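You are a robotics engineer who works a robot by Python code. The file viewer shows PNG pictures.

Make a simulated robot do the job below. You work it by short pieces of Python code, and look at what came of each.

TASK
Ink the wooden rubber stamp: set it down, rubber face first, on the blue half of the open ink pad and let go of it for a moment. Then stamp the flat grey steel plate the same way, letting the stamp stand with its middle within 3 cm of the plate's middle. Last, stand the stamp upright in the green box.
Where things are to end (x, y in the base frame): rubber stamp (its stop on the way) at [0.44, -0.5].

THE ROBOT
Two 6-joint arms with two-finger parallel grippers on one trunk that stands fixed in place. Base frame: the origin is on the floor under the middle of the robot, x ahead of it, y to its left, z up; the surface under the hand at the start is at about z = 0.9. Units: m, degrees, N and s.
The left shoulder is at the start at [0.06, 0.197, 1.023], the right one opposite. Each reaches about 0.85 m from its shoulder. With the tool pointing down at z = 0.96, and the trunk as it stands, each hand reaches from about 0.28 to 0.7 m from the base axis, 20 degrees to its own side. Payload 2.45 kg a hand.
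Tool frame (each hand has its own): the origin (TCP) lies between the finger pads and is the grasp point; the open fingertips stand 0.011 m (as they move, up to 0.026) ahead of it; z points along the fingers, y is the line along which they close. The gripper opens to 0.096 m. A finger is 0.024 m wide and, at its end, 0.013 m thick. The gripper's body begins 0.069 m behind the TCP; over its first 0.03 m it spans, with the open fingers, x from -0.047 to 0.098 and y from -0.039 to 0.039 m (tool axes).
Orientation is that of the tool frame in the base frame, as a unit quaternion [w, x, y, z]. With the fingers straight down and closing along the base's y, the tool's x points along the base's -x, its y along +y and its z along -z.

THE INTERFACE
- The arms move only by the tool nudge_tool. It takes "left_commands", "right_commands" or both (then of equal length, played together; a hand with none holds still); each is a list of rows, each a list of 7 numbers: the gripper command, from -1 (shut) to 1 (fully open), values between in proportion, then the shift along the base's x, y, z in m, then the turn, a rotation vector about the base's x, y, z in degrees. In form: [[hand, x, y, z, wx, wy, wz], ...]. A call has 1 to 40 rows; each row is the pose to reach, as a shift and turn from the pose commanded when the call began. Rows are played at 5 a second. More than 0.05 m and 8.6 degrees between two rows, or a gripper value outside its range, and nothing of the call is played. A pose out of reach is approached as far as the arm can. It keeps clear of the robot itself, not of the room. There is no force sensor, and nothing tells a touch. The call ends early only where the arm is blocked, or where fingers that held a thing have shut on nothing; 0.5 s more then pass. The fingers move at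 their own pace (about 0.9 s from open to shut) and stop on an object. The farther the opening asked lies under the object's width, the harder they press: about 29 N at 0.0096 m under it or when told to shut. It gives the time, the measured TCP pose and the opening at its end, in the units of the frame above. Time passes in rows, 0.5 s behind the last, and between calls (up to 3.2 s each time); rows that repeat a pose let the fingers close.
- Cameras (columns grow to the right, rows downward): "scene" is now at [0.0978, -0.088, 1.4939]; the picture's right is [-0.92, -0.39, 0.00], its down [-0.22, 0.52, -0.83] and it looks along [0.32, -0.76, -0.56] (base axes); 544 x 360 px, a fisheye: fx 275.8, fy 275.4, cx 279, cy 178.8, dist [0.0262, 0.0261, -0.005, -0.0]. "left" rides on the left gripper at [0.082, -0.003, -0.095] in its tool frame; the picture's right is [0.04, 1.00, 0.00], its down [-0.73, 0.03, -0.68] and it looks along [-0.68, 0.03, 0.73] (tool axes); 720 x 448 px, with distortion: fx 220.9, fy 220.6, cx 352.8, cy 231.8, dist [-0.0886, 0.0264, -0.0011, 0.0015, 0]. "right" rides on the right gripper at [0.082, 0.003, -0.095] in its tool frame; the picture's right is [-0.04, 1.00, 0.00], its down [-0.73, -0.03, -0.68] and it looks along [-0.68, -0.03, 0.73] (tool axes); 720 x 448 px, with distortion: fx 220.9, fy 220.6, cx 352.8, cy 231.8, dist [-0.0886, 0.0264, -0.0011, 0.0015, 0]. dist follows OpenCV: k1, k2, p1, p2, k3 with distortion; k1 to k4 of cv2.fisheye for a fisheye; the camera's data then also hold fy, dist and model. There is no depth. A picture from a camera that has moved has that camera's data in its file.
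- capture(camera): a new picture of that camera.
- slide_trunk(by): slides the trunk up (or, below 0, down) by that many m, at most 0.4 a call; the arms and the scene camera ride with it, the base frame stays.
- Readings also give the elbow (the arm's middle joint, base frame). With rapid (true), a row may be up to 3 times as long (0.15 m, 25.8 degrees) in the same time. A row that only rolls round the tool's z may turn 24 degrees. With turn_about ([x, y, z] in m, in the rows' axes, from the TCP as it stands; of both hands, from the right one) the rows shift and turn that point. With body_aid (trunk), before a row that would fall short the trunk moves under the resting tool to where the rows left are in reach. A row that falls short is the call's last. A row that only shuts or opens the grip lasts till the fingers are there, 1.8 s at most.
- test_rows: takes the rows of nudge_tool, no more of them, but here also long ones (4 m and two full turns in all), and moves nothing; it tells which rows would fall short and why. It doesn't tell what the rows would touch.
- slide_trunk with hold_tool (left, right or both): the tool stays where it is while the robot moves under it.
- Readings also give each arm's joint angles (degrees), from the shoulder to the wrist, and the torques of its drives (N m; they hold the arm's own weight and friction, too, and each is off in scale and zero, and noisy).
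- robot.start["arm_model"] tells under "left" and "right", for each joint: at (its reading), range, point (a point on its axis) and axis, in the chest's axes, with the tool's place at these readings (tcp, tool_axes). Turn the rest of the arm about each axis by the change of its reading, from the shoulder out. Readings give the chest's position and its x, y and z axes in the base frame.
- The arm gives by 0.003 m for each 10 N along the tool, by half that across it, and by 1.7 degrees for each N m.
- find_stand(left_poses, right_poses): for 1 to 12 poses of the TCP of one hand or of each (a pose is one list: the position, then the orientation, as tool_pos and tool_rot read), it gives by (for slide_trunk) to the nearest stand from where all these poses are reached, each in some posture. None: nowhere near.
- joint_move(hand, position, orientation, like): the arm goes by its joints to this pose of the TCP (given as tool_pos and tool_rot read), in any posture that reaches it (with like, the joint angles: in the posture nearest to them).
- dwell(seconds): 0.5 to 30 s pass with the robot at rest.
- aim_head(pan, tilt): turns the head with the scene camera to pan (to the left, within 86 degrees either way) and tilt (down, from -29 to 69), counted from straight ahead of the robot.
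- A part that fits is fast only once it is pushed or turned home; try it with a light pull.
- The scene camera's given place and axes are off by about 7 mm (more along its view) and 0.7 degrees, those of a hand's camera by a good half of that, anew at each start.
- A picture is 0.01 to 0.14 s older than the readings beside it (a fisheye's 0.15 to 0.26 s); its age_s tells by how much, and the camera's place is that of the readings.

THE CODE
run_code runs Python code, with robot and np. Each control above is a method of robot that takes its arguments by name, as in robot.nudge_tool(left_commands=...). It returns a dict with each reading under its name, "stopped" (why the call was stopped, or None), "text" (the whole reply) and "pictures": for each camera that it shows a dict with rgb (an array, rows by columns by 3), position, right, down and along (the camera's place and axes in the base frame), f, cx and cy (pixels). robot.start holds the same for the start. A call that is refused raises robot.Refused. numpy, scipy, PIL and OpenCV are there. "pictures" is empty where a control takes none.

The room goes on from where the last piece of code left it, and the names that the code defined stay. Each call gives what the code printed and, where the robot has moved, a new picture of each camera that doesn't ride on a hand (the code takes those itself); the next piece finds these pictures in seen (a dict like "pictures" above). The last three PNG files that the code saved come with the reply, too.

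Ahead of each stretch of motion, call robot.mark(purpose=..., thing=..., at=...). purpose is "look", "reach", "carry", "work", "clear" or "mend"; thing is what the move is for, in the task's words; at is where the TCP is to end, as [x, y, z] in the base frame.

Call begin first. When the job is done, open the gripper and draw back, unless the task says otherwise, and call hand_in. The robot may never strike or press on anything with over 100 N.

Request:
begin()

```text
The code runs in /workdir/runs/start0.
time_s: 0.0
left_tool_pos: [0.5079, -0.0247, 1.0976]
left_tool_rot: [0.0, 0.0, 1.0, 0.0]
left_gripper_width: 0.096
left_joint angles: [-34.7, 43.8, 0.0, 55.7, -16.4, 92.1, 35.8]
left_joint torques: [-5.33, -16.21, -0.8, -4.6, 0.12, -0.06, -0.16]
left_elbow: [0.2717, 0.1328, 1.2785]
right_tool_pos: [0.3917, -0.4114, 1.1598]
right_tool_rot: [0.0, 0.0, 1.0, 0.0]
right_gripper_width: 0.0961
right_joint angles: [13.2, 5.0, 0.0, 75.7, -19.5, 94.2, -15.5]
right_joint torques: [-2.88, -9.34, -0.22, -6.48, -0.05, 0.03, 0.0]
right_elbow: [0.1232, -0.3235, 1.3259]
trunk travel left (down, up): [-0.498, 0.092]
chest position: [0.0008, -0.0012, 1.0222]
chest axes: [[1.0, 0.0, -0.0006], [0.0, 1.0, 0.0], [0.0006, 0.0, 1.0]]
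head pan, tilt: [-67.2, 34.1]
at 0 s; pictures: scene
```

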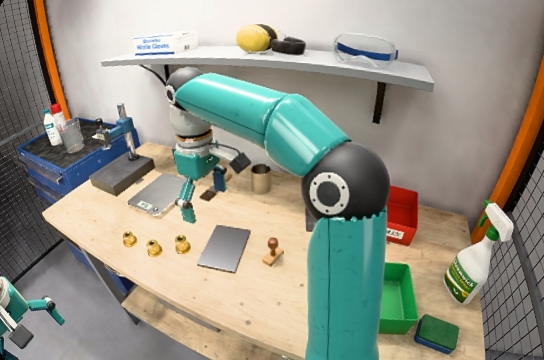

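```python
from PIL import Image
import cv2
print(robot.start.keys())
print(robot.start['text'] if 'text' in robot.start else '')
print(robot.start['arm_model'])
P={}
for c in ['scene','left','right']:
    r=robot.capture(camera=c)
    p=r['pictures'][c]; P[c]=p
    print(c,{k:v for k,v in p.items() if k!='rgb'})
    im=Image.fromarray(p['rgb']); s=3 if c=='scene' else 2
    im.resize((im.width*s,im.height*s),Image.LANCZOS).save(c+'.png')
```

```text
dict_keys(['stopped', 'text', 'time_s', 'left_tool_pos', 'left_tool_rot', 'left_gripper_width', 'left_joint angles', 'left_joint torques', 'left_elbow', 'right_tool_pos', 'right_tool_rot', 'right_gripper_width', 'right_joint angles', 'right_joint torques', 'right_elbow', 'trunk travel left (down, up)', 'chest position', 'chest axes', 'head pan, tilt', 'pictures', 'arm_model'])
time_s: 0.0
left_tool_pos: [0.5079, -0.0247, 1.0976]
left_tool_rot: [0.0, 0.0, 1.0, 0.0]
left_gripper_width: 0.096
left_joint angles: [-34.7, 43.8, 0.0, 55.7, -16.4, 92.1, 35.8]
left_joint torques: [-5.33, -16.21, -0.8, -4.6, 0.12, -0.06, -0.16]
left_elbow: [0.2717, 0.1328, 1.2785]
right_tool_pos: [0.3917, -0.4114, 1.1598]
right_tool_rot: [0.0, 0.0, 1.0, 0.0]
right_gripper_width: 0.0961
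right_joint angles: [13.2, 5.0, 0.0, 75.7, -19.5, 94.2, -15.5]
right_joint torques: [-2.88, -9.34, -0.22, -6.48, -0.05, 0.03, 0.0]
right_elbow: [0.1232, -0.3235, 1.3259]
trunk travel left (down, up): [-0.498, 0.092]
chest position: [0.0008, -0.0012, 1.0222]
chest axes: [[1.0, 0.0, -0.0006], [0.0, 1.0, 0.0], [0.0006, 0.0, 1.0]]
head pan, tilt: [-67.2, 34.1]
{'left': {'at': [-34.69, 43.81, 0.0, 55.68, -16.39, 92.14, 35.78], 'range': [[-129.0, 129.0], [-84.0, 118.0], [0.0, 0.0], [2.0, 147.0], [-164.0, 164.0], [-115.0, 115.0], [-172.0, 172.0]], 'point': [[0.0595, 0.143, -0.147], [0.0594, 0.1972, 0.0015], [0.1166, 0.1849, 0.0832], [0.2709, 0.134, 0.2558], [0.3497, 0.0896, 0.2933], [0.507, -0.0236, 0.3006], [0.507, -0.0236, 0.2306]], 'axis': [[-0.0005, 0.3429, 0.9394], [0.5694, 0.7723, -0.2816], [0.0, 0.0, 0.0], [0.5694, 0.7723, -0.2816], [-0.8109, 0.5839, -0.0381], [0.5843, 0.8115, 0.0003], [-0.0008, 0.0002, 1.0]], 'slides': [False, False, False, False, False, False, False], 'tcp': [0.5072, -0.0237, 0.079], 'tool_axes': [[-1.0, -0.0004, -0.0008], [-0.0004, 1.0, -0.0002], [0.0008, -0.0002, -1.0]]}, 'right': {'at': [13.21, 5.03, 0.0, 75.75, -19.53, 94.2, -15.51], 'range': [[-129.0, 129.0], [-84.0, 118.0], [0.0, 0.0], [2.0, 147.0], [-164.0, 164.0], [-115.0, 115.0], [-172.0, 172.0]], 'point': [[0.0595, -0.1429, -0.147], [0.0594, -0.1972, 0.0015], [0.068, -0.2334, 0.0948], [0.1222, -0.3243, 0.3069], [0.2044, -0.3595, 0.347], [0.3907, -0.4112, 0.3613], [0.3908, -0.4112, 0.2913]], 'axis': [[0.0005, 0.3429, -0.9394], [0.2283, 0.9145, 0.3339], [0.0, 0.0, 0.0], [0.2283, 0.9145, 0.3339], [0.9609, -0.2669, 0.0738], [0.2676, 0.9635, 0.0005], [0.0006, 0.0003, -1.0]], 'slides': [False, False, False, False, False, False, False], 'tcp': [0.3909, -0.4112, 0.1397], 'tool_axes': [[-1.0, 0.0001,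 -0.0006], [0.0001, 1.0, 0.0003], [0.0006, 0.0003, -1.0]]}}
scene {'position': array([ 0.0978, -0.088 ,  1.4939]), 'right': array([-9.219e-01, -3.873e-01,  5.000e-04]), 'down': array([-0.2175,  0.5166, -0.8282]), 'along': array([ 0.3205, -0.7636, -0.5605]), 'f': 275.8, 'cx': 279.0, 'cy': 178.8, 'fy': 275.4, 'dist': array([ 0.0262,  0.0261, -0.005 , -0.    ]), 'model': 'fisheye', 'age_s': 0.194}
left {'position': array([ 0.4256, -0.0281,  1.1934]), 'right': array([-3.970e-02,  9.992e-01, -3.000e-04]), 'down': array([0.7331, 0.0294, 0.6794]), 'along': array([ 0.6788,  0.0268, -0.7338]), 'f': 220.9, 'cx': 352.8, 'cy': 231.8, 'fy': 220.6, 'dist': array([-0.0886,  0.0264, -0.0011,  0.0015,  0.    ]), 'model': 'radial', 'age_s': 0.022}
right {'position': array([ 0.3108, -0.4092,  1.2552]), 'right': array([0.0401, 0.9992, 0.0016]), 'down': array([ 0.7337, -0.0305,  0.6788]), 'along': array([ 0.6784, -0.0261, -0.7343]), 'f': 220.9, 'cx': 352.8, 'cy': 231.8, 'fy': 220.6, 'dist': array([-0.0886,  0.0264, -0.0011,  0.0015,  0.    ]), 'model': 'radial', 'age_s': 0.042}
at 0 s; pictures: scene.png, left.png, right.png
```

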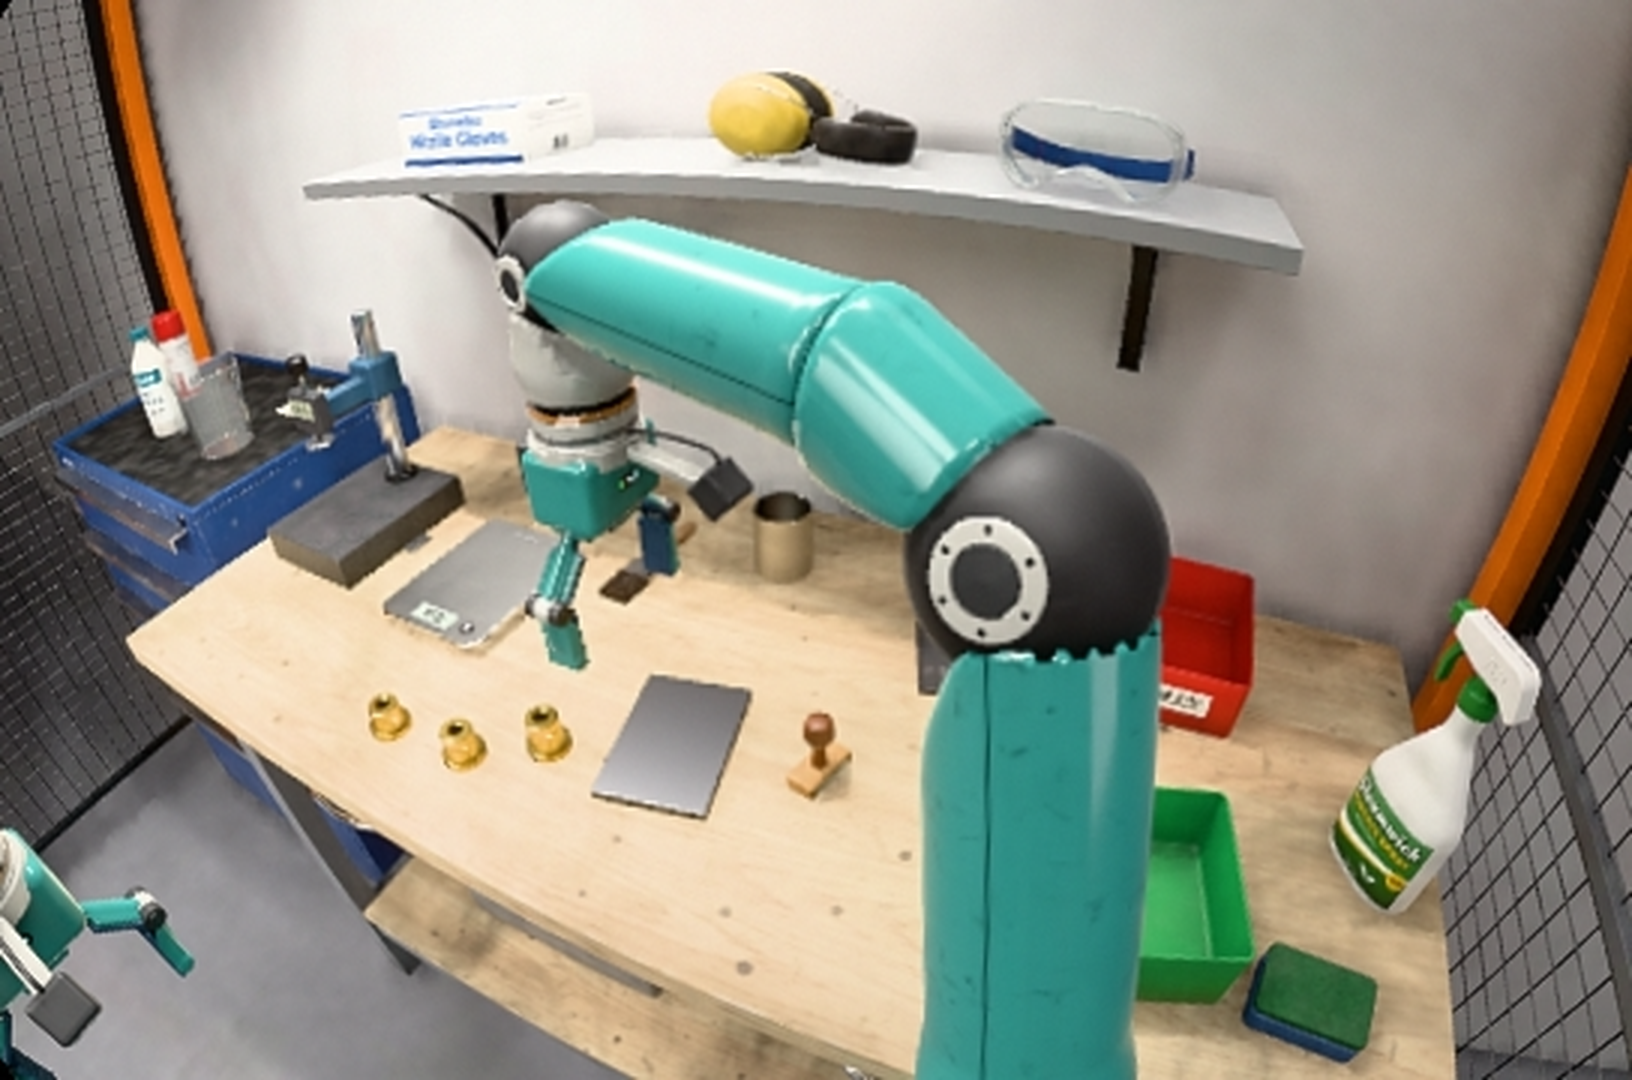

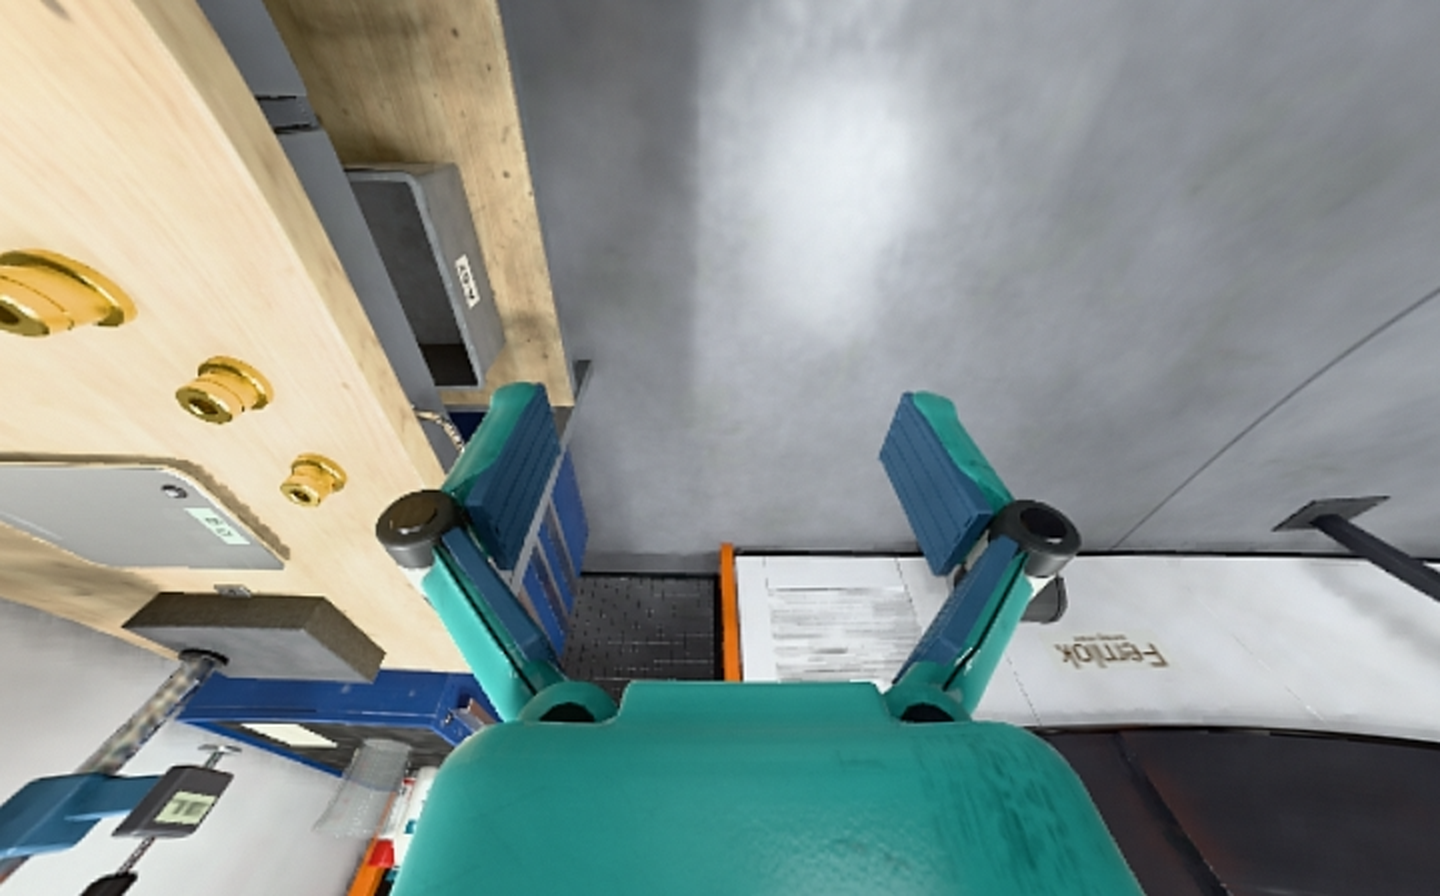

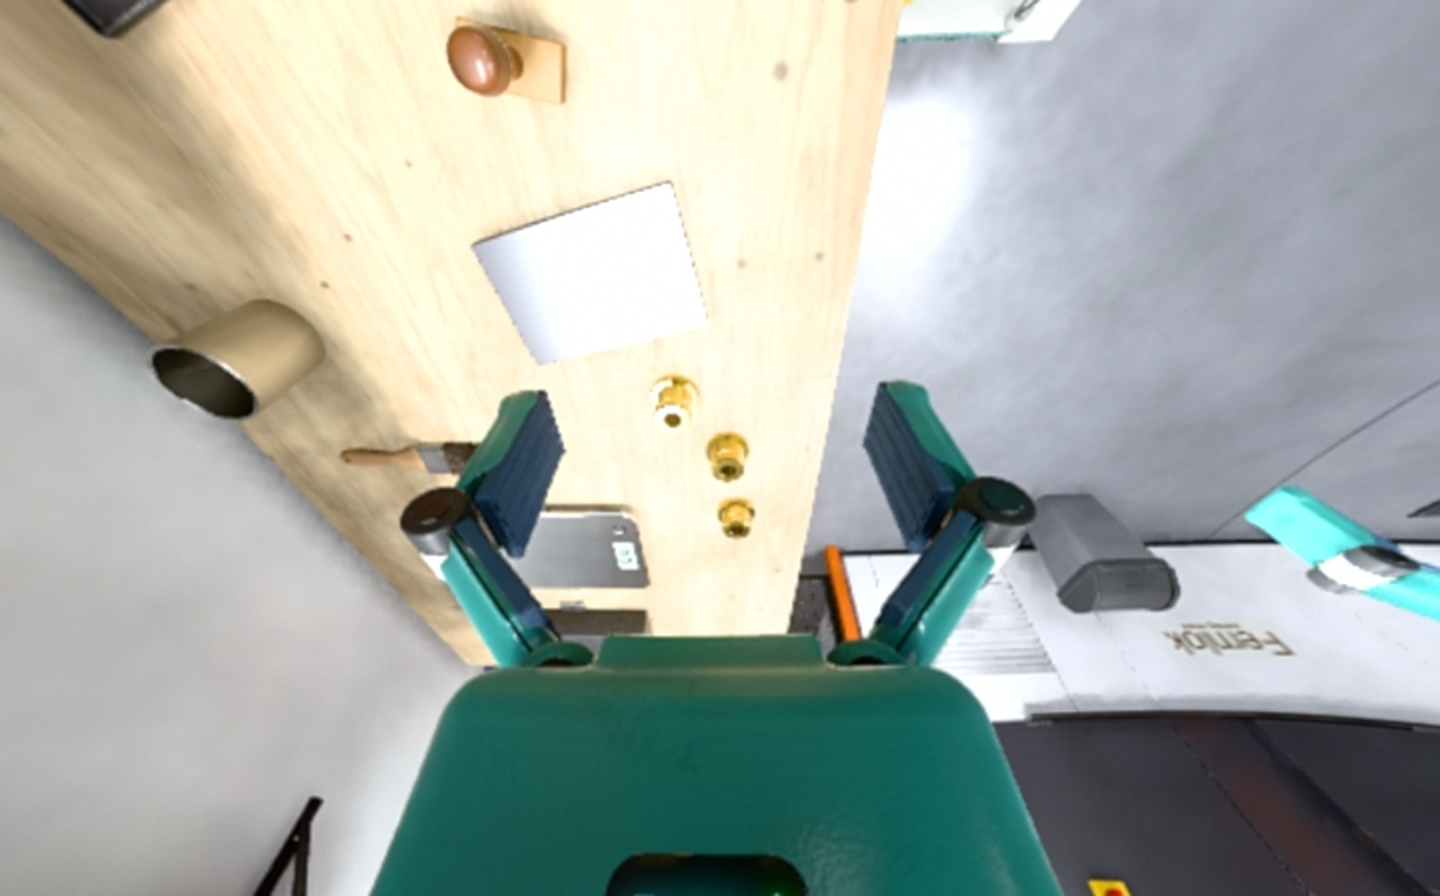

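```python
from scipy.spatial.transform import Rotation as Rot
def Kof(p): return np.array([[p['f'],0,p['cx']],[0,p['fy'],p['cy']],[0,0,1.]])
def Rof(p):
    R=np.array([p['right'],p['down'],p['along']]).T
    u,s,v=np.linalg.svd(R); return u@v
def ray(p,uv):
    a=np.array(uv,float).reshape(1,1,2)
    if p['model']=='fisheye': n=cv2.fisheye.undistortPoints(a,Kof(p),np.array(p['dist'],float))
    else: n=cv2.undistortPointsIter(a,Kof(p),np.array(p['dist'],float),None,None,(3,100,1e-9))
    d=Rof(p)@np.array([*n.ravel(),1.]); return d/np.linalg.norm(d)
def onz(p,uv,z):
    d=ray(p,uv); o=np.array(p['position']); return o+d*(z-o[2])/d[2]
def proj(p,X):
    X=np.atleast_2d(np.array(X,float)); c=(X-p['position'])@Rof(p)
    if p['model']=='fisheye': u,_=cv2.fisheye.projectPoints(c.reshape(-1,1,3),np.zeros(3),np.zeros(3),Kof(p),np.array(p['dist'],float))
    else: u,_=cv2.projectPoints(c,np.zeros(3),np.zeros(3),Kof(p),np.array(p['dist'],float))
    return u.reshape(-1,2)
def tri(obs):
    A=np.zeros((3,3));b=np.zeros(3)
    for p,uv in obs:
        d=ray(p,uv);M=np.eye(3)-np.outer(d,d);A+=M;b+=M@p['position']
    X=np.linalg.solve(A,b)
    return X,[np.round(proj(p,X)[0]-uv,1) for p,uv in obs]
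def crop(p,x0,y0,x1,y1,s,name):
    im=Image.fromarray(p['rgb']).crop((x0,y0,x1,y1)); im.resize((im.width*s,im.height*s),Image.BICUBIC).save(name)
def px(u,v,s,x0=0,y0=0): return ((u+.5)/s-.5+x0,(v+.5)/s-.5+y0)
np.set_printoptions(precision=4,suppress=True)
S,Rr=P['scene'],P['right']
for a,b in [((706,816),(671,182)),((751,689),(473,245)),((651,675),(541,364)),((592,794),(708,323)),((819,728),(478,60)),((744,968),(781,70)),((540,713),(673,419)),((457,726),(730,471)),((383,701),(737,530))]:
    print(tri([(S,px(*a,3)),(Rr,px(*b,2))]))
crop(S,240,200,340,280,12,'a.png'); crop(Rr,200,0,310,70,10,'b.png'); crop(S,360,170,500,360,6,'c.png')
```

```text
(array([ 0.3641, -0.4342,  0.9233]), [array([-0.1,  0. ]), array([-0.1, -0.1])])
(array([ 0.3901, -0.5712,  0.9423]), [array([-0.1,  0. ]), array([-0.2, -0.2])])
(array([ 0.487 , -0.5495,  0.941 ]), [array([0.7, 0.2]), array([0.6, 1.1])])
(array([ 0.4679, -0.413 ,  0.9197]), [array([0.5, 0.2]), array([0.3, 0.9])])
(array([ 0.2971, -0.5191,  0.9789]), [array([-0.4,  0.2]), array([-1.3, -1.1])])
(array([ 0.3031, -0.3561,  0.829 ]), [array([-2.3,  0.1]), array([-1.8, -4.3])])
(array([ 0.5375, -0.445 ,  0.9593]), [array([1.4, 1. ]), array([0.5, 2.7])])
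(array([ 0.6055, -0.3976,  0.9533]), [array([1.1, 1.1]), array([0.1, 2.3])])
(array([ 0.7106, -0.3902,  0.9426]), [array([1.1, 1.6]), array([-0.2,  2.5])])
at 0 s; pictures: a.png, b.png, c.png
```

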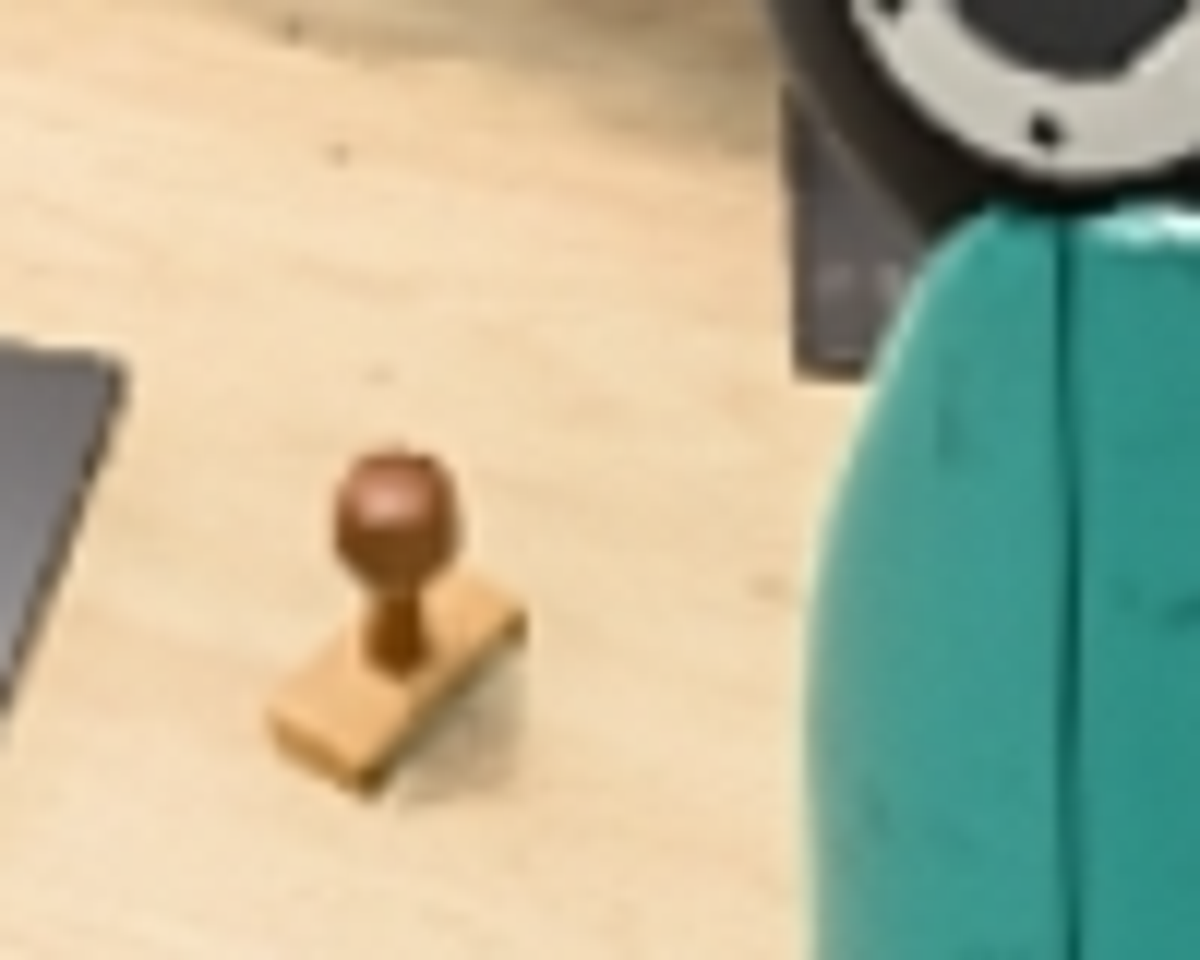

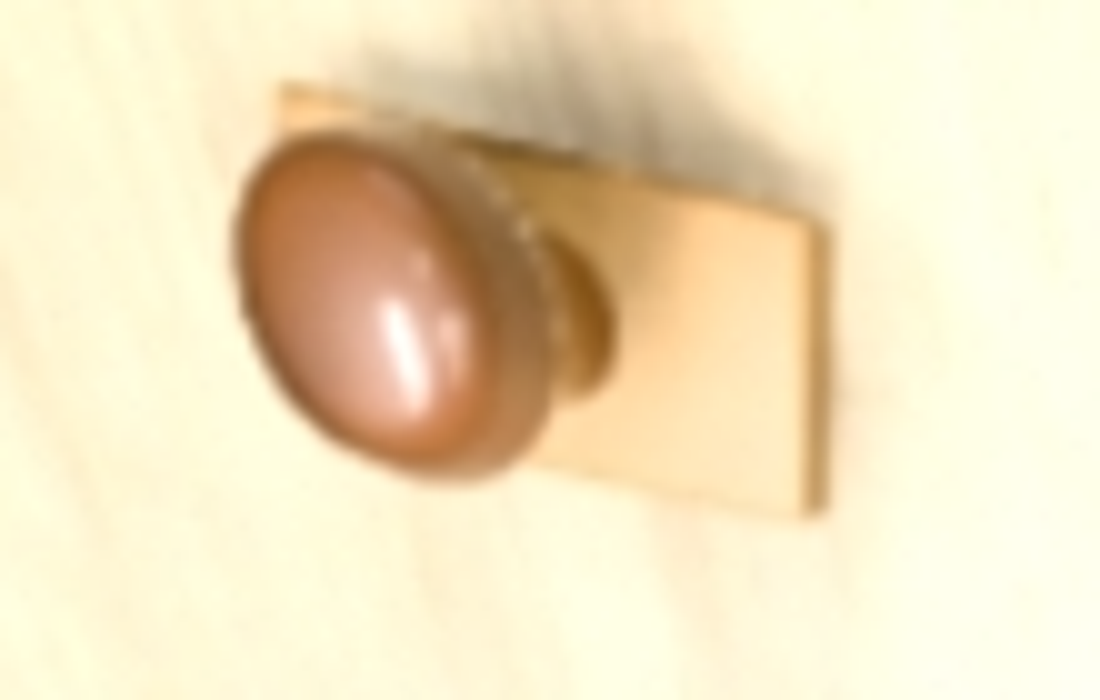

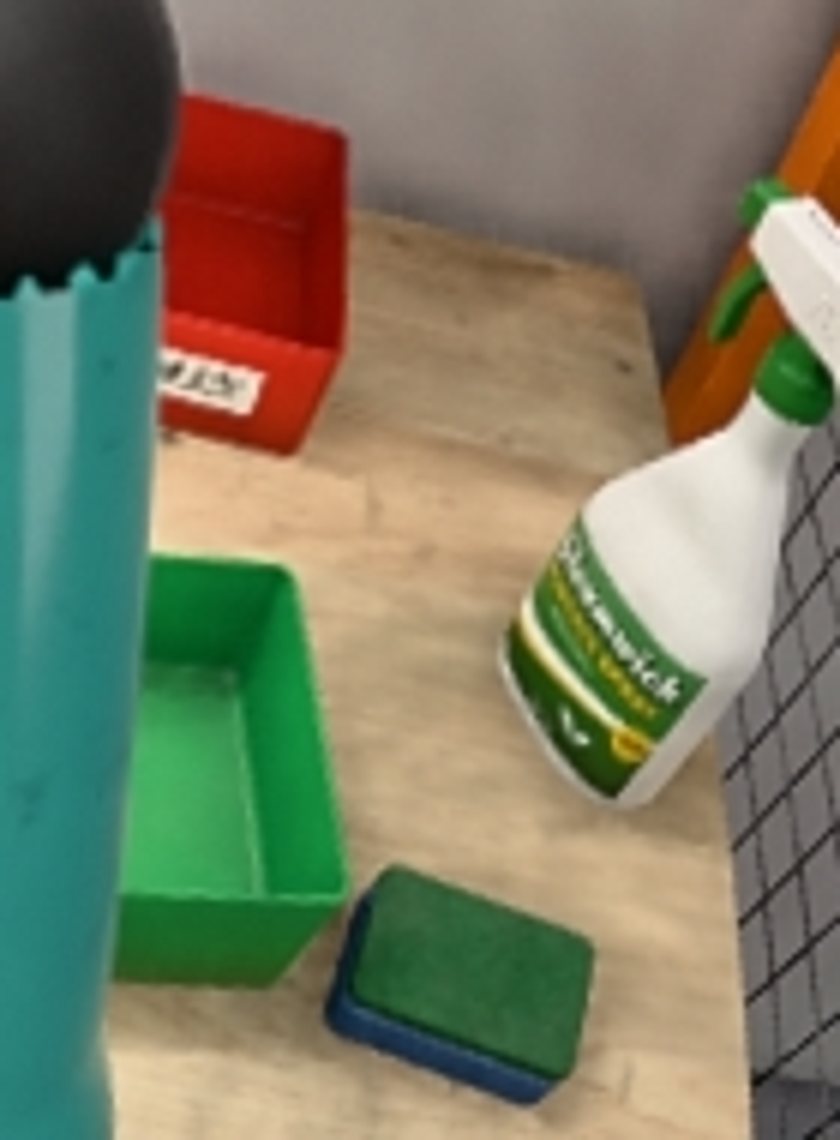

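```python
for a,b in [((706,816),(671,182)),((751,689),(473,245)),((651,675),(541,364)),((592,794),(708,323)),((726,912),(781,70)),((744,968),(851,1))]:
    print(onz(S,px(*a,3),.903),onz(Rr,px(*b,2),.903))
print('stamp base')
for a in [(283,85),(810,222),(806,516)]: print(onz(Rr,px(*a,10,200,0),.915))
for a in [(270,712),(368,765),(527,605),(465,570)]: print(onz(S,px(*a,12,240,200),.915))
print('pad')
for a in [(797,378),(783,90)]: print(onz(S,px(*a,12,240,200),.905))
for a in [(110,36),(160,2),(65,0)]: print(onz(Rr,px(*a,2),.905))
print('box')
for a,z in [((275,985),.9),((115,980),.9),((238,668),.903),((345,897),.96),((292,565),.96),((345,897),.97),((292,565),.97),((120,893),.97)]: print(onz(S,px(*a,6,360,170),z))
print('red',onz(S,px(295,452,6,360,170),.9),'bottle',onz(S,px(620,805,6,360,170),.9),onz(S,px(503,670,6,360,170),.9))
print('wall',onz(S,px(635,270,6,360,170),.9),onz(S,px(440,425,3),.9))
for a in [(1303,248),(305,185),(1275,198),(900,190)]:
    d=ray(S,px(*a,3)); print('shelf',[S['position']+d*(y-S['position'][1])/d[1] for y in (-.7,-.75,-.9)])
```

```text
[ 0.3734 -0.4466  0.903 ] [ 0.3675 -0.4356  0.903 ]
[ 0.4106 -0.6058  0.903 ] [ 0.4003 -0.5913  0.903 ]
[ 0.5161 -0.5811  0.903 ] [ 0.5059 -0.5669  0.903 ]
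[ 0.4803 -0.4224  0.903 ] [ 0.4741 -0.4137  0.903 ]
[ 0.3116 -0.3676  0.903 ] [ 0.3086 -0.3629  0.903 ]
[ 0.2757 -0.3286  0.903 ] [ 0.2795 -0.325   0.903 ]
stamp base
[ 0.2767 -0.5486  0.915 ]
[ 0.291  -0.4919  0.915 ]
[ 0.3181 -0.499   0.915 ]
[ 0.3226 -0.507   0.915 ]
[ 0.2964 -0.5018  0.915 ]
[ 0.282 -0.559  0.915]
[ 0.2994 -0.5635  0.915 ]
pad
[ 0.251  -0.6629  0.905 ]
[ 0.2905 -0.7689  0.905 ]
[ 0.2832 -0.7542  0.905 ]
[ 0.2702 -0.714   0.905 ]
[ 0.2731 -0.7611  0.905 ]
box
[-0.0767 -0.4233  0.9   ]
[-0.0135 -0.4086  0.9   ]
[-0.0434 -0.5722  0.903 ]
[-0.0818 -0.4318  0.96  ]
[-0.0488 -0.5873  0.96  ]
[-0.0784 -0.4253  0.97  ]
[-0.0461 -0.578   0.97  ]
[ 0.0039 -0.4049  0.97  ]
red [-0.063  -0.7199  0.9   ] bottle [-0.2298 -0.5467  0.9   ] [-0.173  -0.6091  0.9   ]
wall [-0.2831 -0.9462  0.9   ] [ 1.2245 -0.9515  0.9   ]
shelf [array([ 0.0032, -0.7   ,  1.381 ]), array([-0.0045, -0.75  ,  1.3718]), array([-0.0277, -0.9   ,  1.3441])]
shelf [array([ 1.071 , -0.7   ,  1.3845]), array([ 1.1505, -0.75  ,  1.3755]), array([ 1.3891, -0.9   ,  1.3487])]
shelf [array([ 0.0293, -0.7   ,  1.412 ]), array([ 0.0237, -0.75  ,  1.4053]), array([ 0.0069, -0.9   ,  1.3853])]
shelf [array([ 0.3034, -0.7   ,  1.3794]), array([ 0.3202, -0.75  ,  1.37  ]), array([ 0.3706, -0.9   ,  1.3419])]
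at 0 s; pictures: none, as the robot has not moved
```

```python
R0=Rot.from_quat([0,1,0,0])
def quat(yaw):
    q=(Rot.from_euler('z',yaw,degrees=True)*R0).as_quat(); return [q[3],q[0],q[1],q[2]]
poses=[[.30,-.525,.96,*quat(-104)],[.15,-.68,.97,*quat(-75)],[.44,-.5,.96,*quat(-75)],[0,-.49,.96,*quat(-80)],[0,-.49,1.07,*quat(-80)]]
print(robot.find_stand(right_poses=[[float(x) for x in p] for p in poses])['text'])
p0=np.array(robot.start['right_tool_pos'])
way=[([.30,-.525,1.05],-104),([.30,-.525,.96],-104),([.30,-.525,1.02],-104),([.15,-.68,1.02],-72),([.15,-.68,.97],-72),([.15,-.68,1.02],-72),([.44,-.5,1.02],-76),([.44,-.5,.96],-76),([.44,-.5,1.07],-76),([0,-.49,1.07],-80),([0,-.49,.96],-80)]
print(robot.test_rows(right_commands=[[1,*map(float,np.array(p)-p0),0,0,y] for p,y in way])['text'])
```

```text
by: 0.0
every row is in reach
at 0 s; pictures: scene
```

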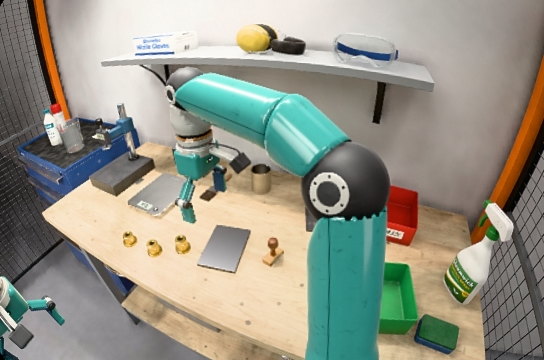

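```python
cmd={'p':p0.copy(),'yaw':0.,'g':1.}
def gw(w): return 2*w/0.096-1
def plan(pts,yaw=None,g=None,v=0.035,w=8.0,blend=0.03,nmin=3,yawspan=(0,1),gspan=(0,1)):
    pts=[cmd['p']]+[np.array(p,float) for p in pts]
    yaw=cmd['yaw'] if yaw is None else yaw; g=cmd['g'] if g is None else g
    D=[pts[0]]
    for i in range(1,len(pts)-1):
        a,b,c=pts[i-1:i+2]; la,lc=np.linalg.norm(b-a),np.linalg.norm(c-b)
        s=b+(a-b)/la*min(blend,la*.5); e=b+(c-b)/lc*min(blend,lc*.5)
        D+=[(1-t)**2*s+2*t*(1-t)*b+t*t*e for t in np.linspace(0,1,15)]
    D.append(pts[-1]); D=np.array(D)
    L=np.r_[0,np.cumsum(np.linalg.norm(np.diff(D,axis=0),axis=1)+1e-9)]
    tt=np.linspace(0,1,401); vel=np.minimum(1,np.minimum(tt,1-tt)/.25); vel=np.sin(vel*np.pi/2); ss=np.r_[0,np.cumsum((vel[1:]+vel[:-1])/2)]; ss/=ss[-1]
    for n in range(nmin,41):
        s=np.interp(np.arange(n+1)/n,tt,ss)
        X=np.array([np.interp(s*L[-1],L,D[:,k]) for k in range(3)]).T
        Y=np.clip((s-yawspan[0])/(yawspan[1]-yawspan[0]),0,1)*(yaw-cmd['yaw'])
        if np.linalg.norm(np.diff(X,axis=0),axis=1).max()<=v and np.abs(np.diff(Y)).max()<=w: break
    G=cmd['g']+np.clip((s-gspan[0])/(gspan[1]-gspan[0]),0,1)*(g-cmd['g'])
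    rows=[[float(G[i]),*map(float,X[i]-cmd['p']),0.,0.,float(Y[i])] for i in range(1,n+1)]
    return rows,dict(p=pts[-1].copy(),yaw=yaw,g=g)
def show(r):
    q=r['right_tool_rot']; e=(Rot.from_quat([*q[1:],q[0]])*R0.inv()).as_euler('zyx',degrees=True)
    print('t',r['time_s'],'stopped',r['stopped'],'pos',r['right_tool_pos'],'ypr',e,'w',r['right_gripper_width'],'\n q',r['right_joint angles'],'tq',r['right_joint torques'],'elbow',r['right_elbow'],'chest',r['chest position'])
def go(pts,**k):
    rows,new=plan(pts,**k); r=robot.nudge_tool(right_commands=rows); cmd.update(new); print(len(rows),'rows'); show(r); return r
def grip(g):
    r=robot.nudge_tool(right_commands=[[float(g),0,0,0,0,0,0]]); cmd['g']=g; show(r); return r
def snap(c,name,s=2):
    p=robot.capture(camera=c)['pictures'][c]; im=Image.fromarray(p['rgb']); im.resize((im.width*s,im.height*s),Image.LANCZOS).save(name); return p
robot.mark(purpose='reach',thing='wooden rubber stamp',at=[.298,-.525,1.04])
r=go([[.298,-.525,1.04]],yaw=-104,g=gw(.07),w=8.4)
R1=snap('right','r1.png'); S1=snap('scene','s1.png',3)
```

```text
16 rows
t 4.3 stopped None pos [0.2989, -0.5256, 1.042] ypr [-103.9687    0.       -0.    ] w 0.0698 
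 q [43.5, 0.9, 0.0, 95.2, -15.2, 70.6, 63.9] tq [-2.29, -11.29, -0.27, -6.8, -0.02, 0.07, -0.03] elbow [0.0862, -0.3363, 1.3256] chest [0.0007, -0.0013, 1.0222]
at 4 s; pictures: scene, r1.png, s1.png
```

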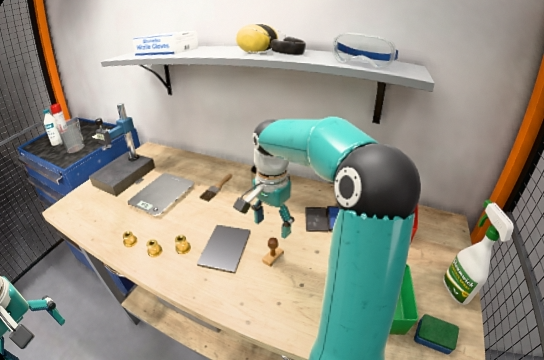

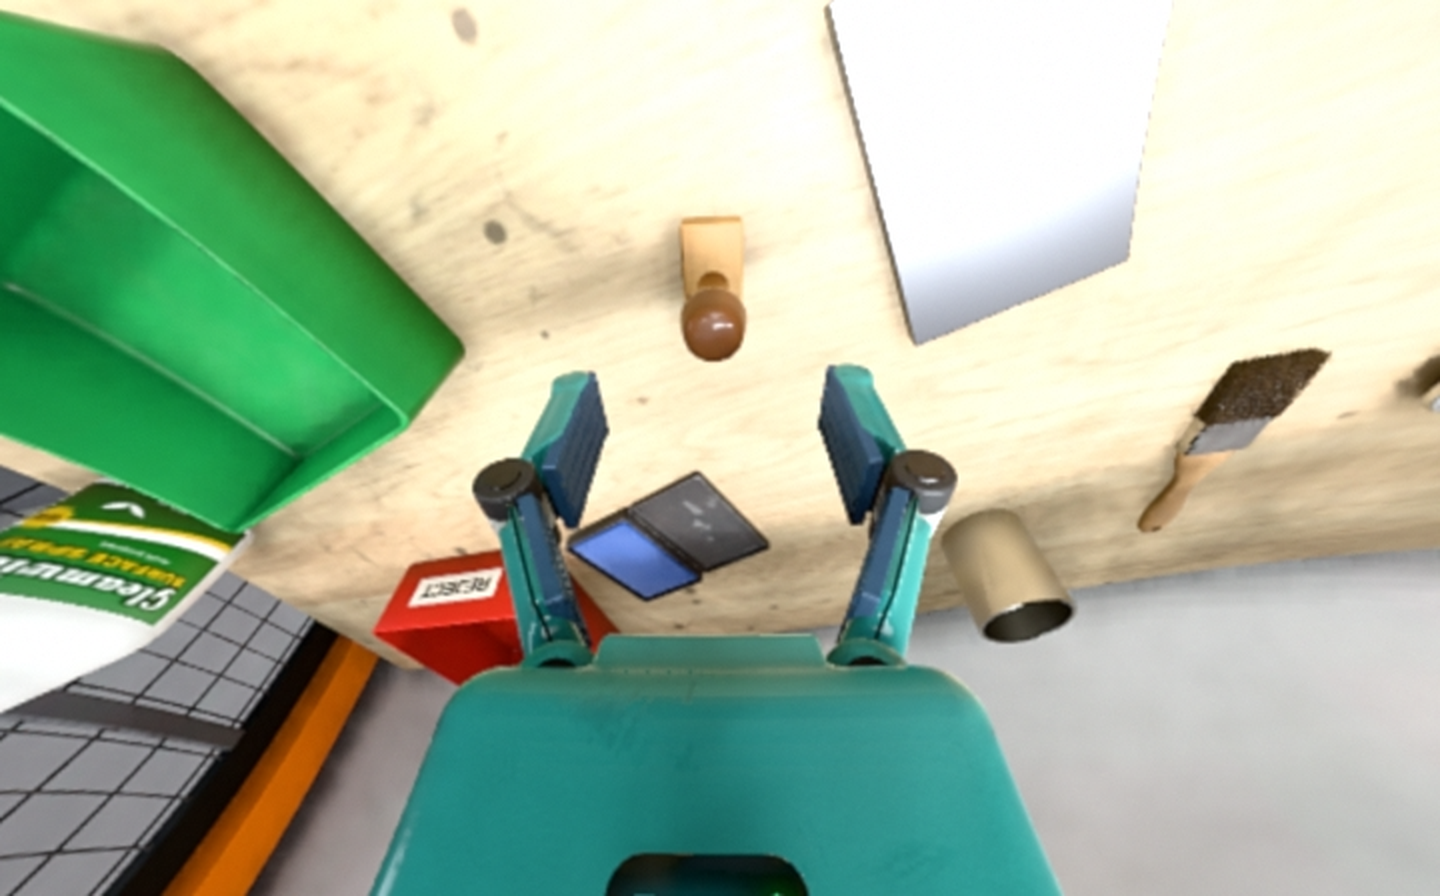

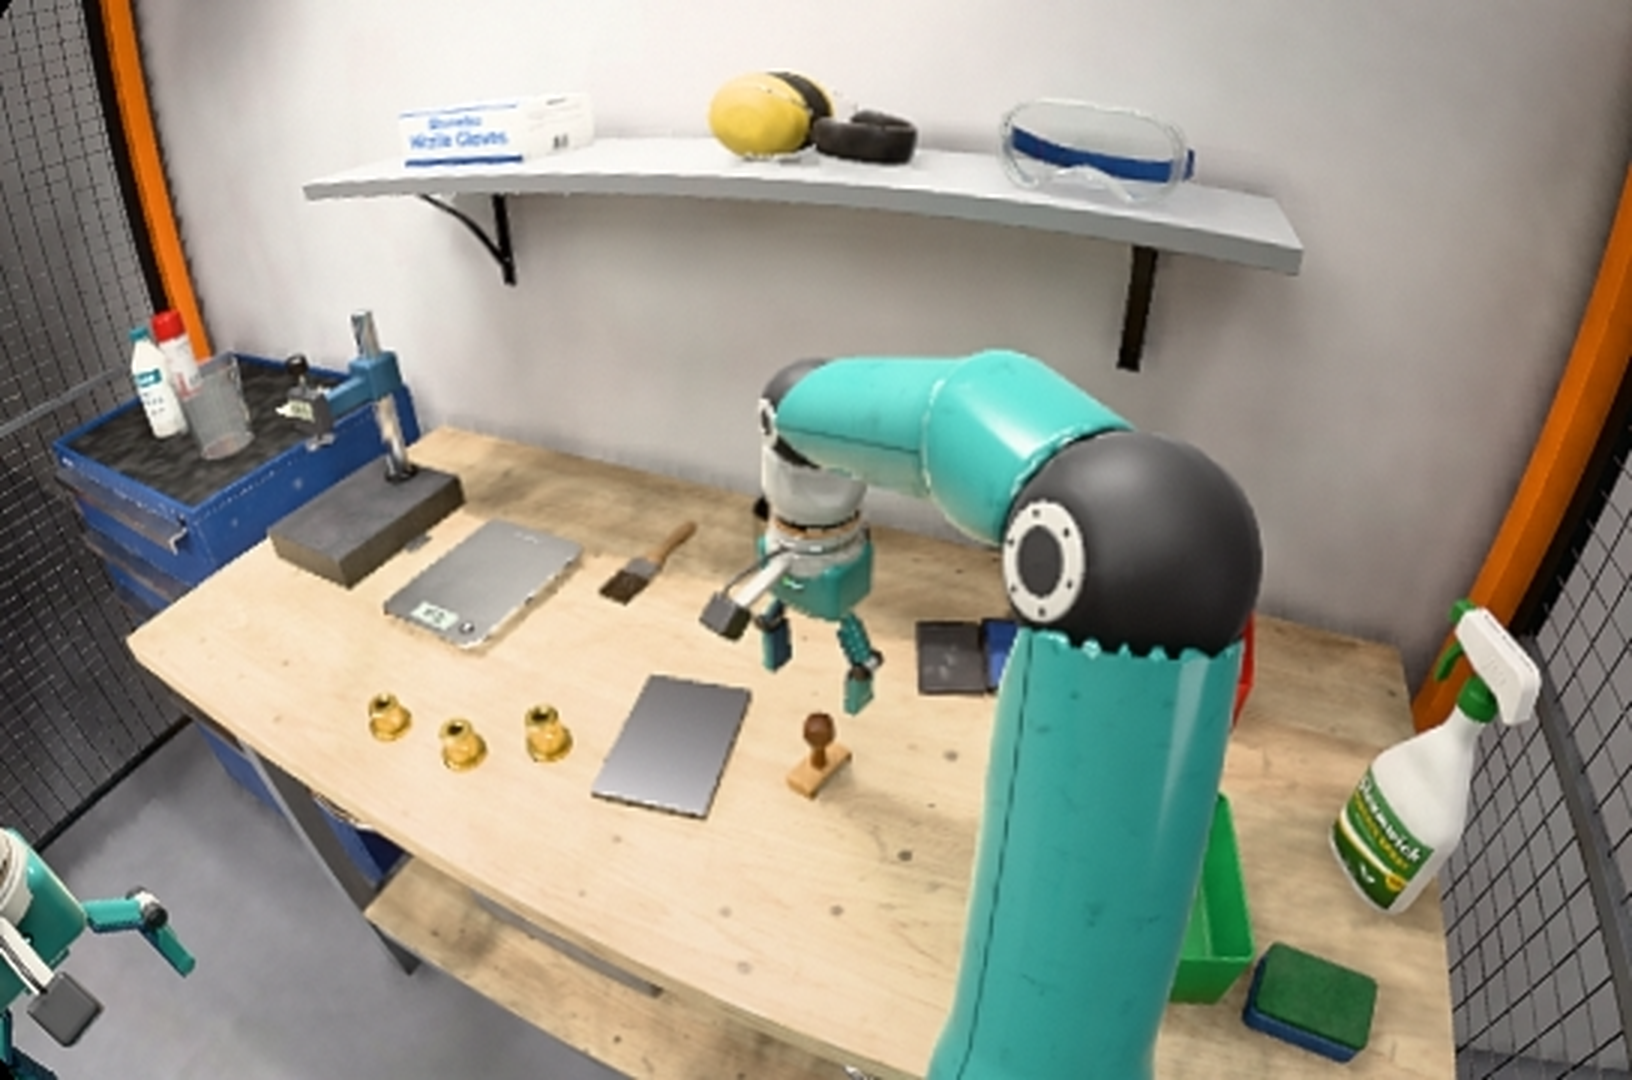

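```python
print({k:v for k,v in R1.items() if k!='rgb'})
crop(R1,320,95,400,195,10,'a.png'); crop(R1,275,225,395,310,10,'b.png'); crop(S1,230,180,350,280,10,'c.png')
print('plate')
for a,b,c in [((706,816),(671,182),(830,6)),((751,689),(473,245),(918,344)),((651,675),(541,364),(1130,259)),((726,912),(781,70),None),((837,911),None,(464,25)),((905,856),None,(494,231)),((950,756),None,(544,334))]:
    o=[(S,px(*a,3))]+([(Rr,px(*b,2))] if b else [])+([(R1,px(*c,2))] if c else [])
    print(tri(o), tri(o[1:]) if len(o)==3 else '', onz(R1,px(*c,2),.903) if c else '')
print('knob',tri([(Rr,px(478,60,2)),(R1,px(714,324,2))]))
```

```text
{'position': array([ 0.3228, -0.4465,  1.136 ]), 'right': array([ 0.9602, -0.2795, -0.0015]), 'down': array([-0.2043, -0.7054,  0.6787]), 'along': array([-0.1906, -0.6513, -0.7344]), 'f': 220.9, 'cx': 352.8, 'cy': 231.8, 'fy': 220.6, 'dist': array([-0.0886,  0.0264, -0.0011,  0.0015,  0.    ]), 'model': 'radial', 'age_s': 0.028}
plate
(array([ 0.3673, -0.4372,  0.9176]), [array([-0.3,  0.1]), array([-1.8,  1.9]), array([-4.4, -2.4])]) (array([ 0.3706, -0.4372,  0.9019]), [array([-0.9,  2.4]), array([-4.2, -1.1])]) [ 0.3734 -0.4387  0.903 ]
(array([ 0.3912, -0.5709,  0.9424]), [array([-0.5, -0.1]), array([0.2, 0.7]), array([-2.4,  0.9])]) (array([ 0.3879, -0.5633,  0.9552]), [array([0.9, 0.7]), array([-1. ,  1.2])]) [ 0.4078 -0.5958  0.903 ]
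(array([ 0.49  , -0.5538,  0.936 ]), [array([0.8, 0.2]), array([-0.6,  1.3]), array([ 1.2, -2.6])]) (array([ 0.4823, -0.5495,  0.9452]), [array([-0.9, -0.1]), array([ 0.9, -1.9])]) [ 0.5173 -0.5742  0.903 ]
(array([ 0.3087, -0.3639,  0.9109]), [array([ 0., -0.]), array([0., 0.])])  
(array([ 0.2335, -0.4042,  0.9003]), [array([-0.9,  0.3]), array([-0.9,  3.3])])  [ 0.2364 -0.4033  0.903 ]
(array([ 0.2014, -0.4748,  0.9001]), [array([-0.9,  0.6]), array([-0.6,  2.8])])  [ 0.205  -0.4723  0.903 ]
(array([ 0.2018, -0.5377,  0.94  ]), [array([-6.9,  6.4]), array([-5.5, 22.9])])  [ 0.2013 -0.5297  0.903 ]
knob (array([ 0.2961, -0.546 ,  0.9122]), [array([-1. ,  1.5]), array([-1.5, -1.1])])
at 4 s; pictures: a.png, b.png, c.png
```

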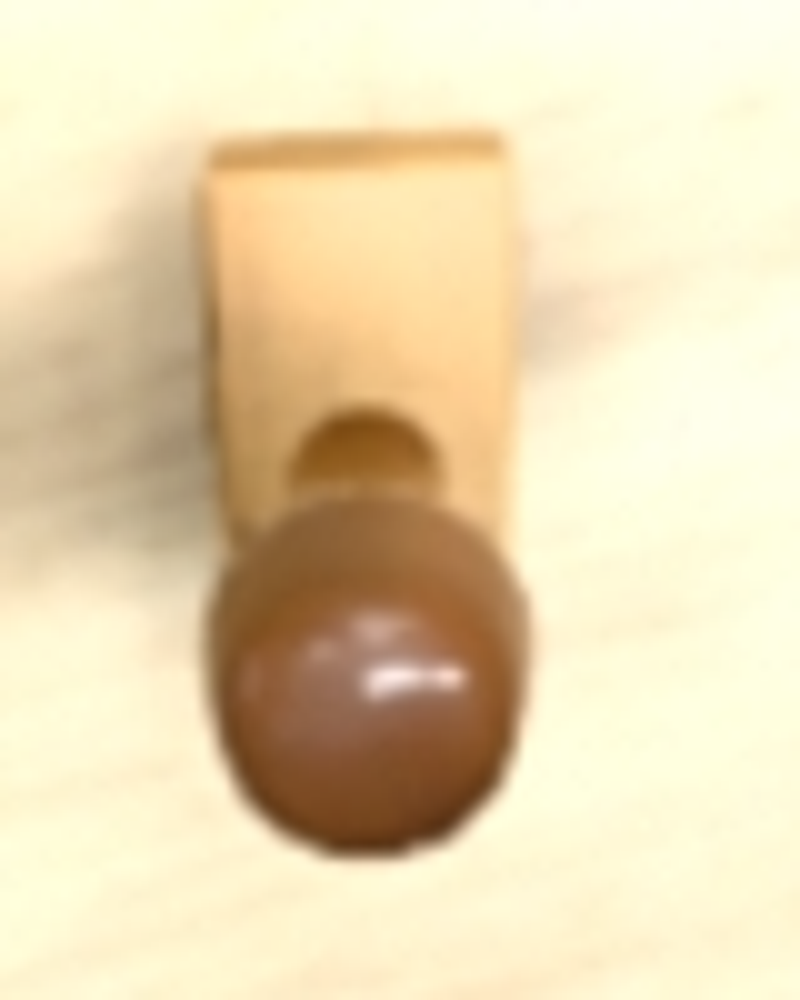

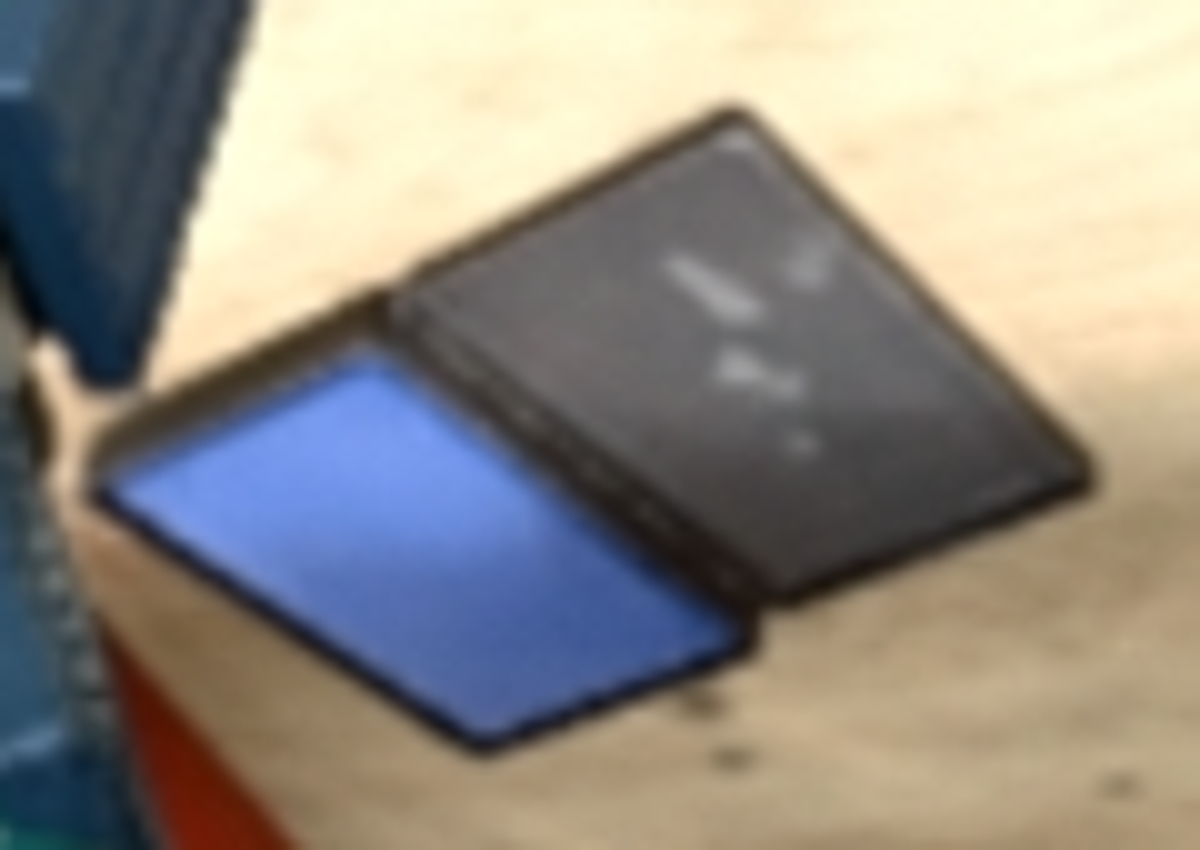

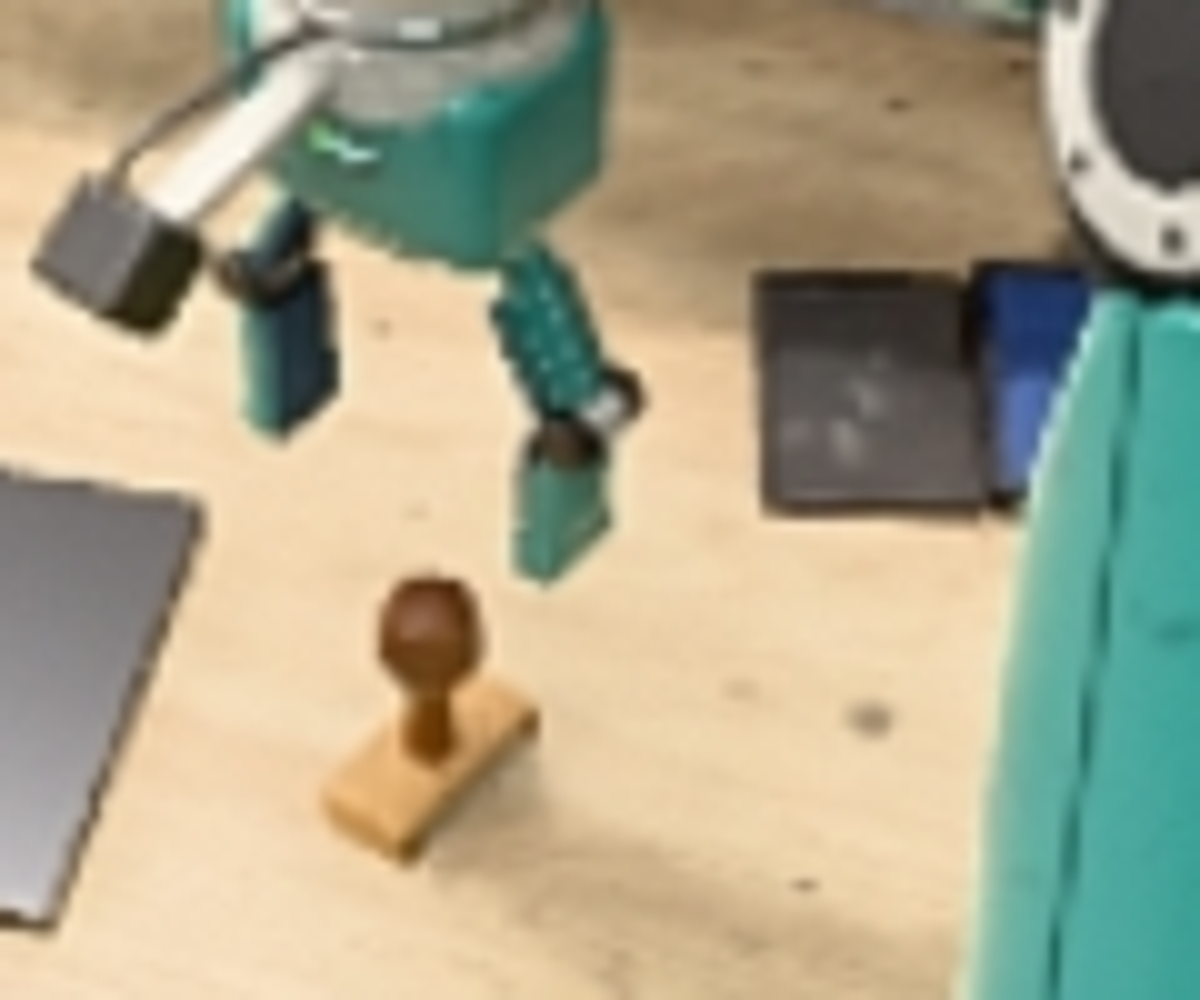

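```python
def top(p,z,x0=-.1,x1=.7,y0=-.9,y1=-.28,res=.0006):
    xs=np.arange(x0,x1,res); ys=np.arange(y1,y0,-res); X,Y=np.meshgrid(xs,ys)
    W=np.c_[X.ravel(),Y.ravel(),np.full(X.size,z)]
    c=(W-p['position'])@Rof(p); zz=np.maximum(c[:,2],1e-3); x=c[:,0]/zz; y=c[:,1]/zz; r2=x*x+y*y; k=p['dist']
    if p['model']=='fisheye':
        r=np.sqrt(r2)+1e-12; t=np.arctan(r); td=t*(1+k[0]*t**2+k[1]*t**4+k[2]*t**6+k[3]*t**8); xd=x*td/r; yd=y*td/r
    else:
        f=1+k[0]*r2+k[1]*r2**2; xd=x*f+2*k[2]*x*y+k[3]*(r2+2*x*x); yd=y*f+k[2]*(r2+2*y*y)+2*k[3]*x*y
    u=np.clip(p['f']*xd+p['cx'],-10,2000).reshape(X.shape).astype('f4'); v=np.clip(p['fy']*yd+p['cy'],-10,2000).reshape(X.shape).astype('f4')
    return cv2.remap(np.ascontiguousarray(p['rgb']),u,v,cv2.INTER_CUBIC)
for p,n in [(S1,'a'),(Rr,'b'),(R1,'c')]: Image.fromarray(top(p,.9)).save(n+'.png')
```

```text
at 4 s; pictures: a.png, b.png, c.png
```

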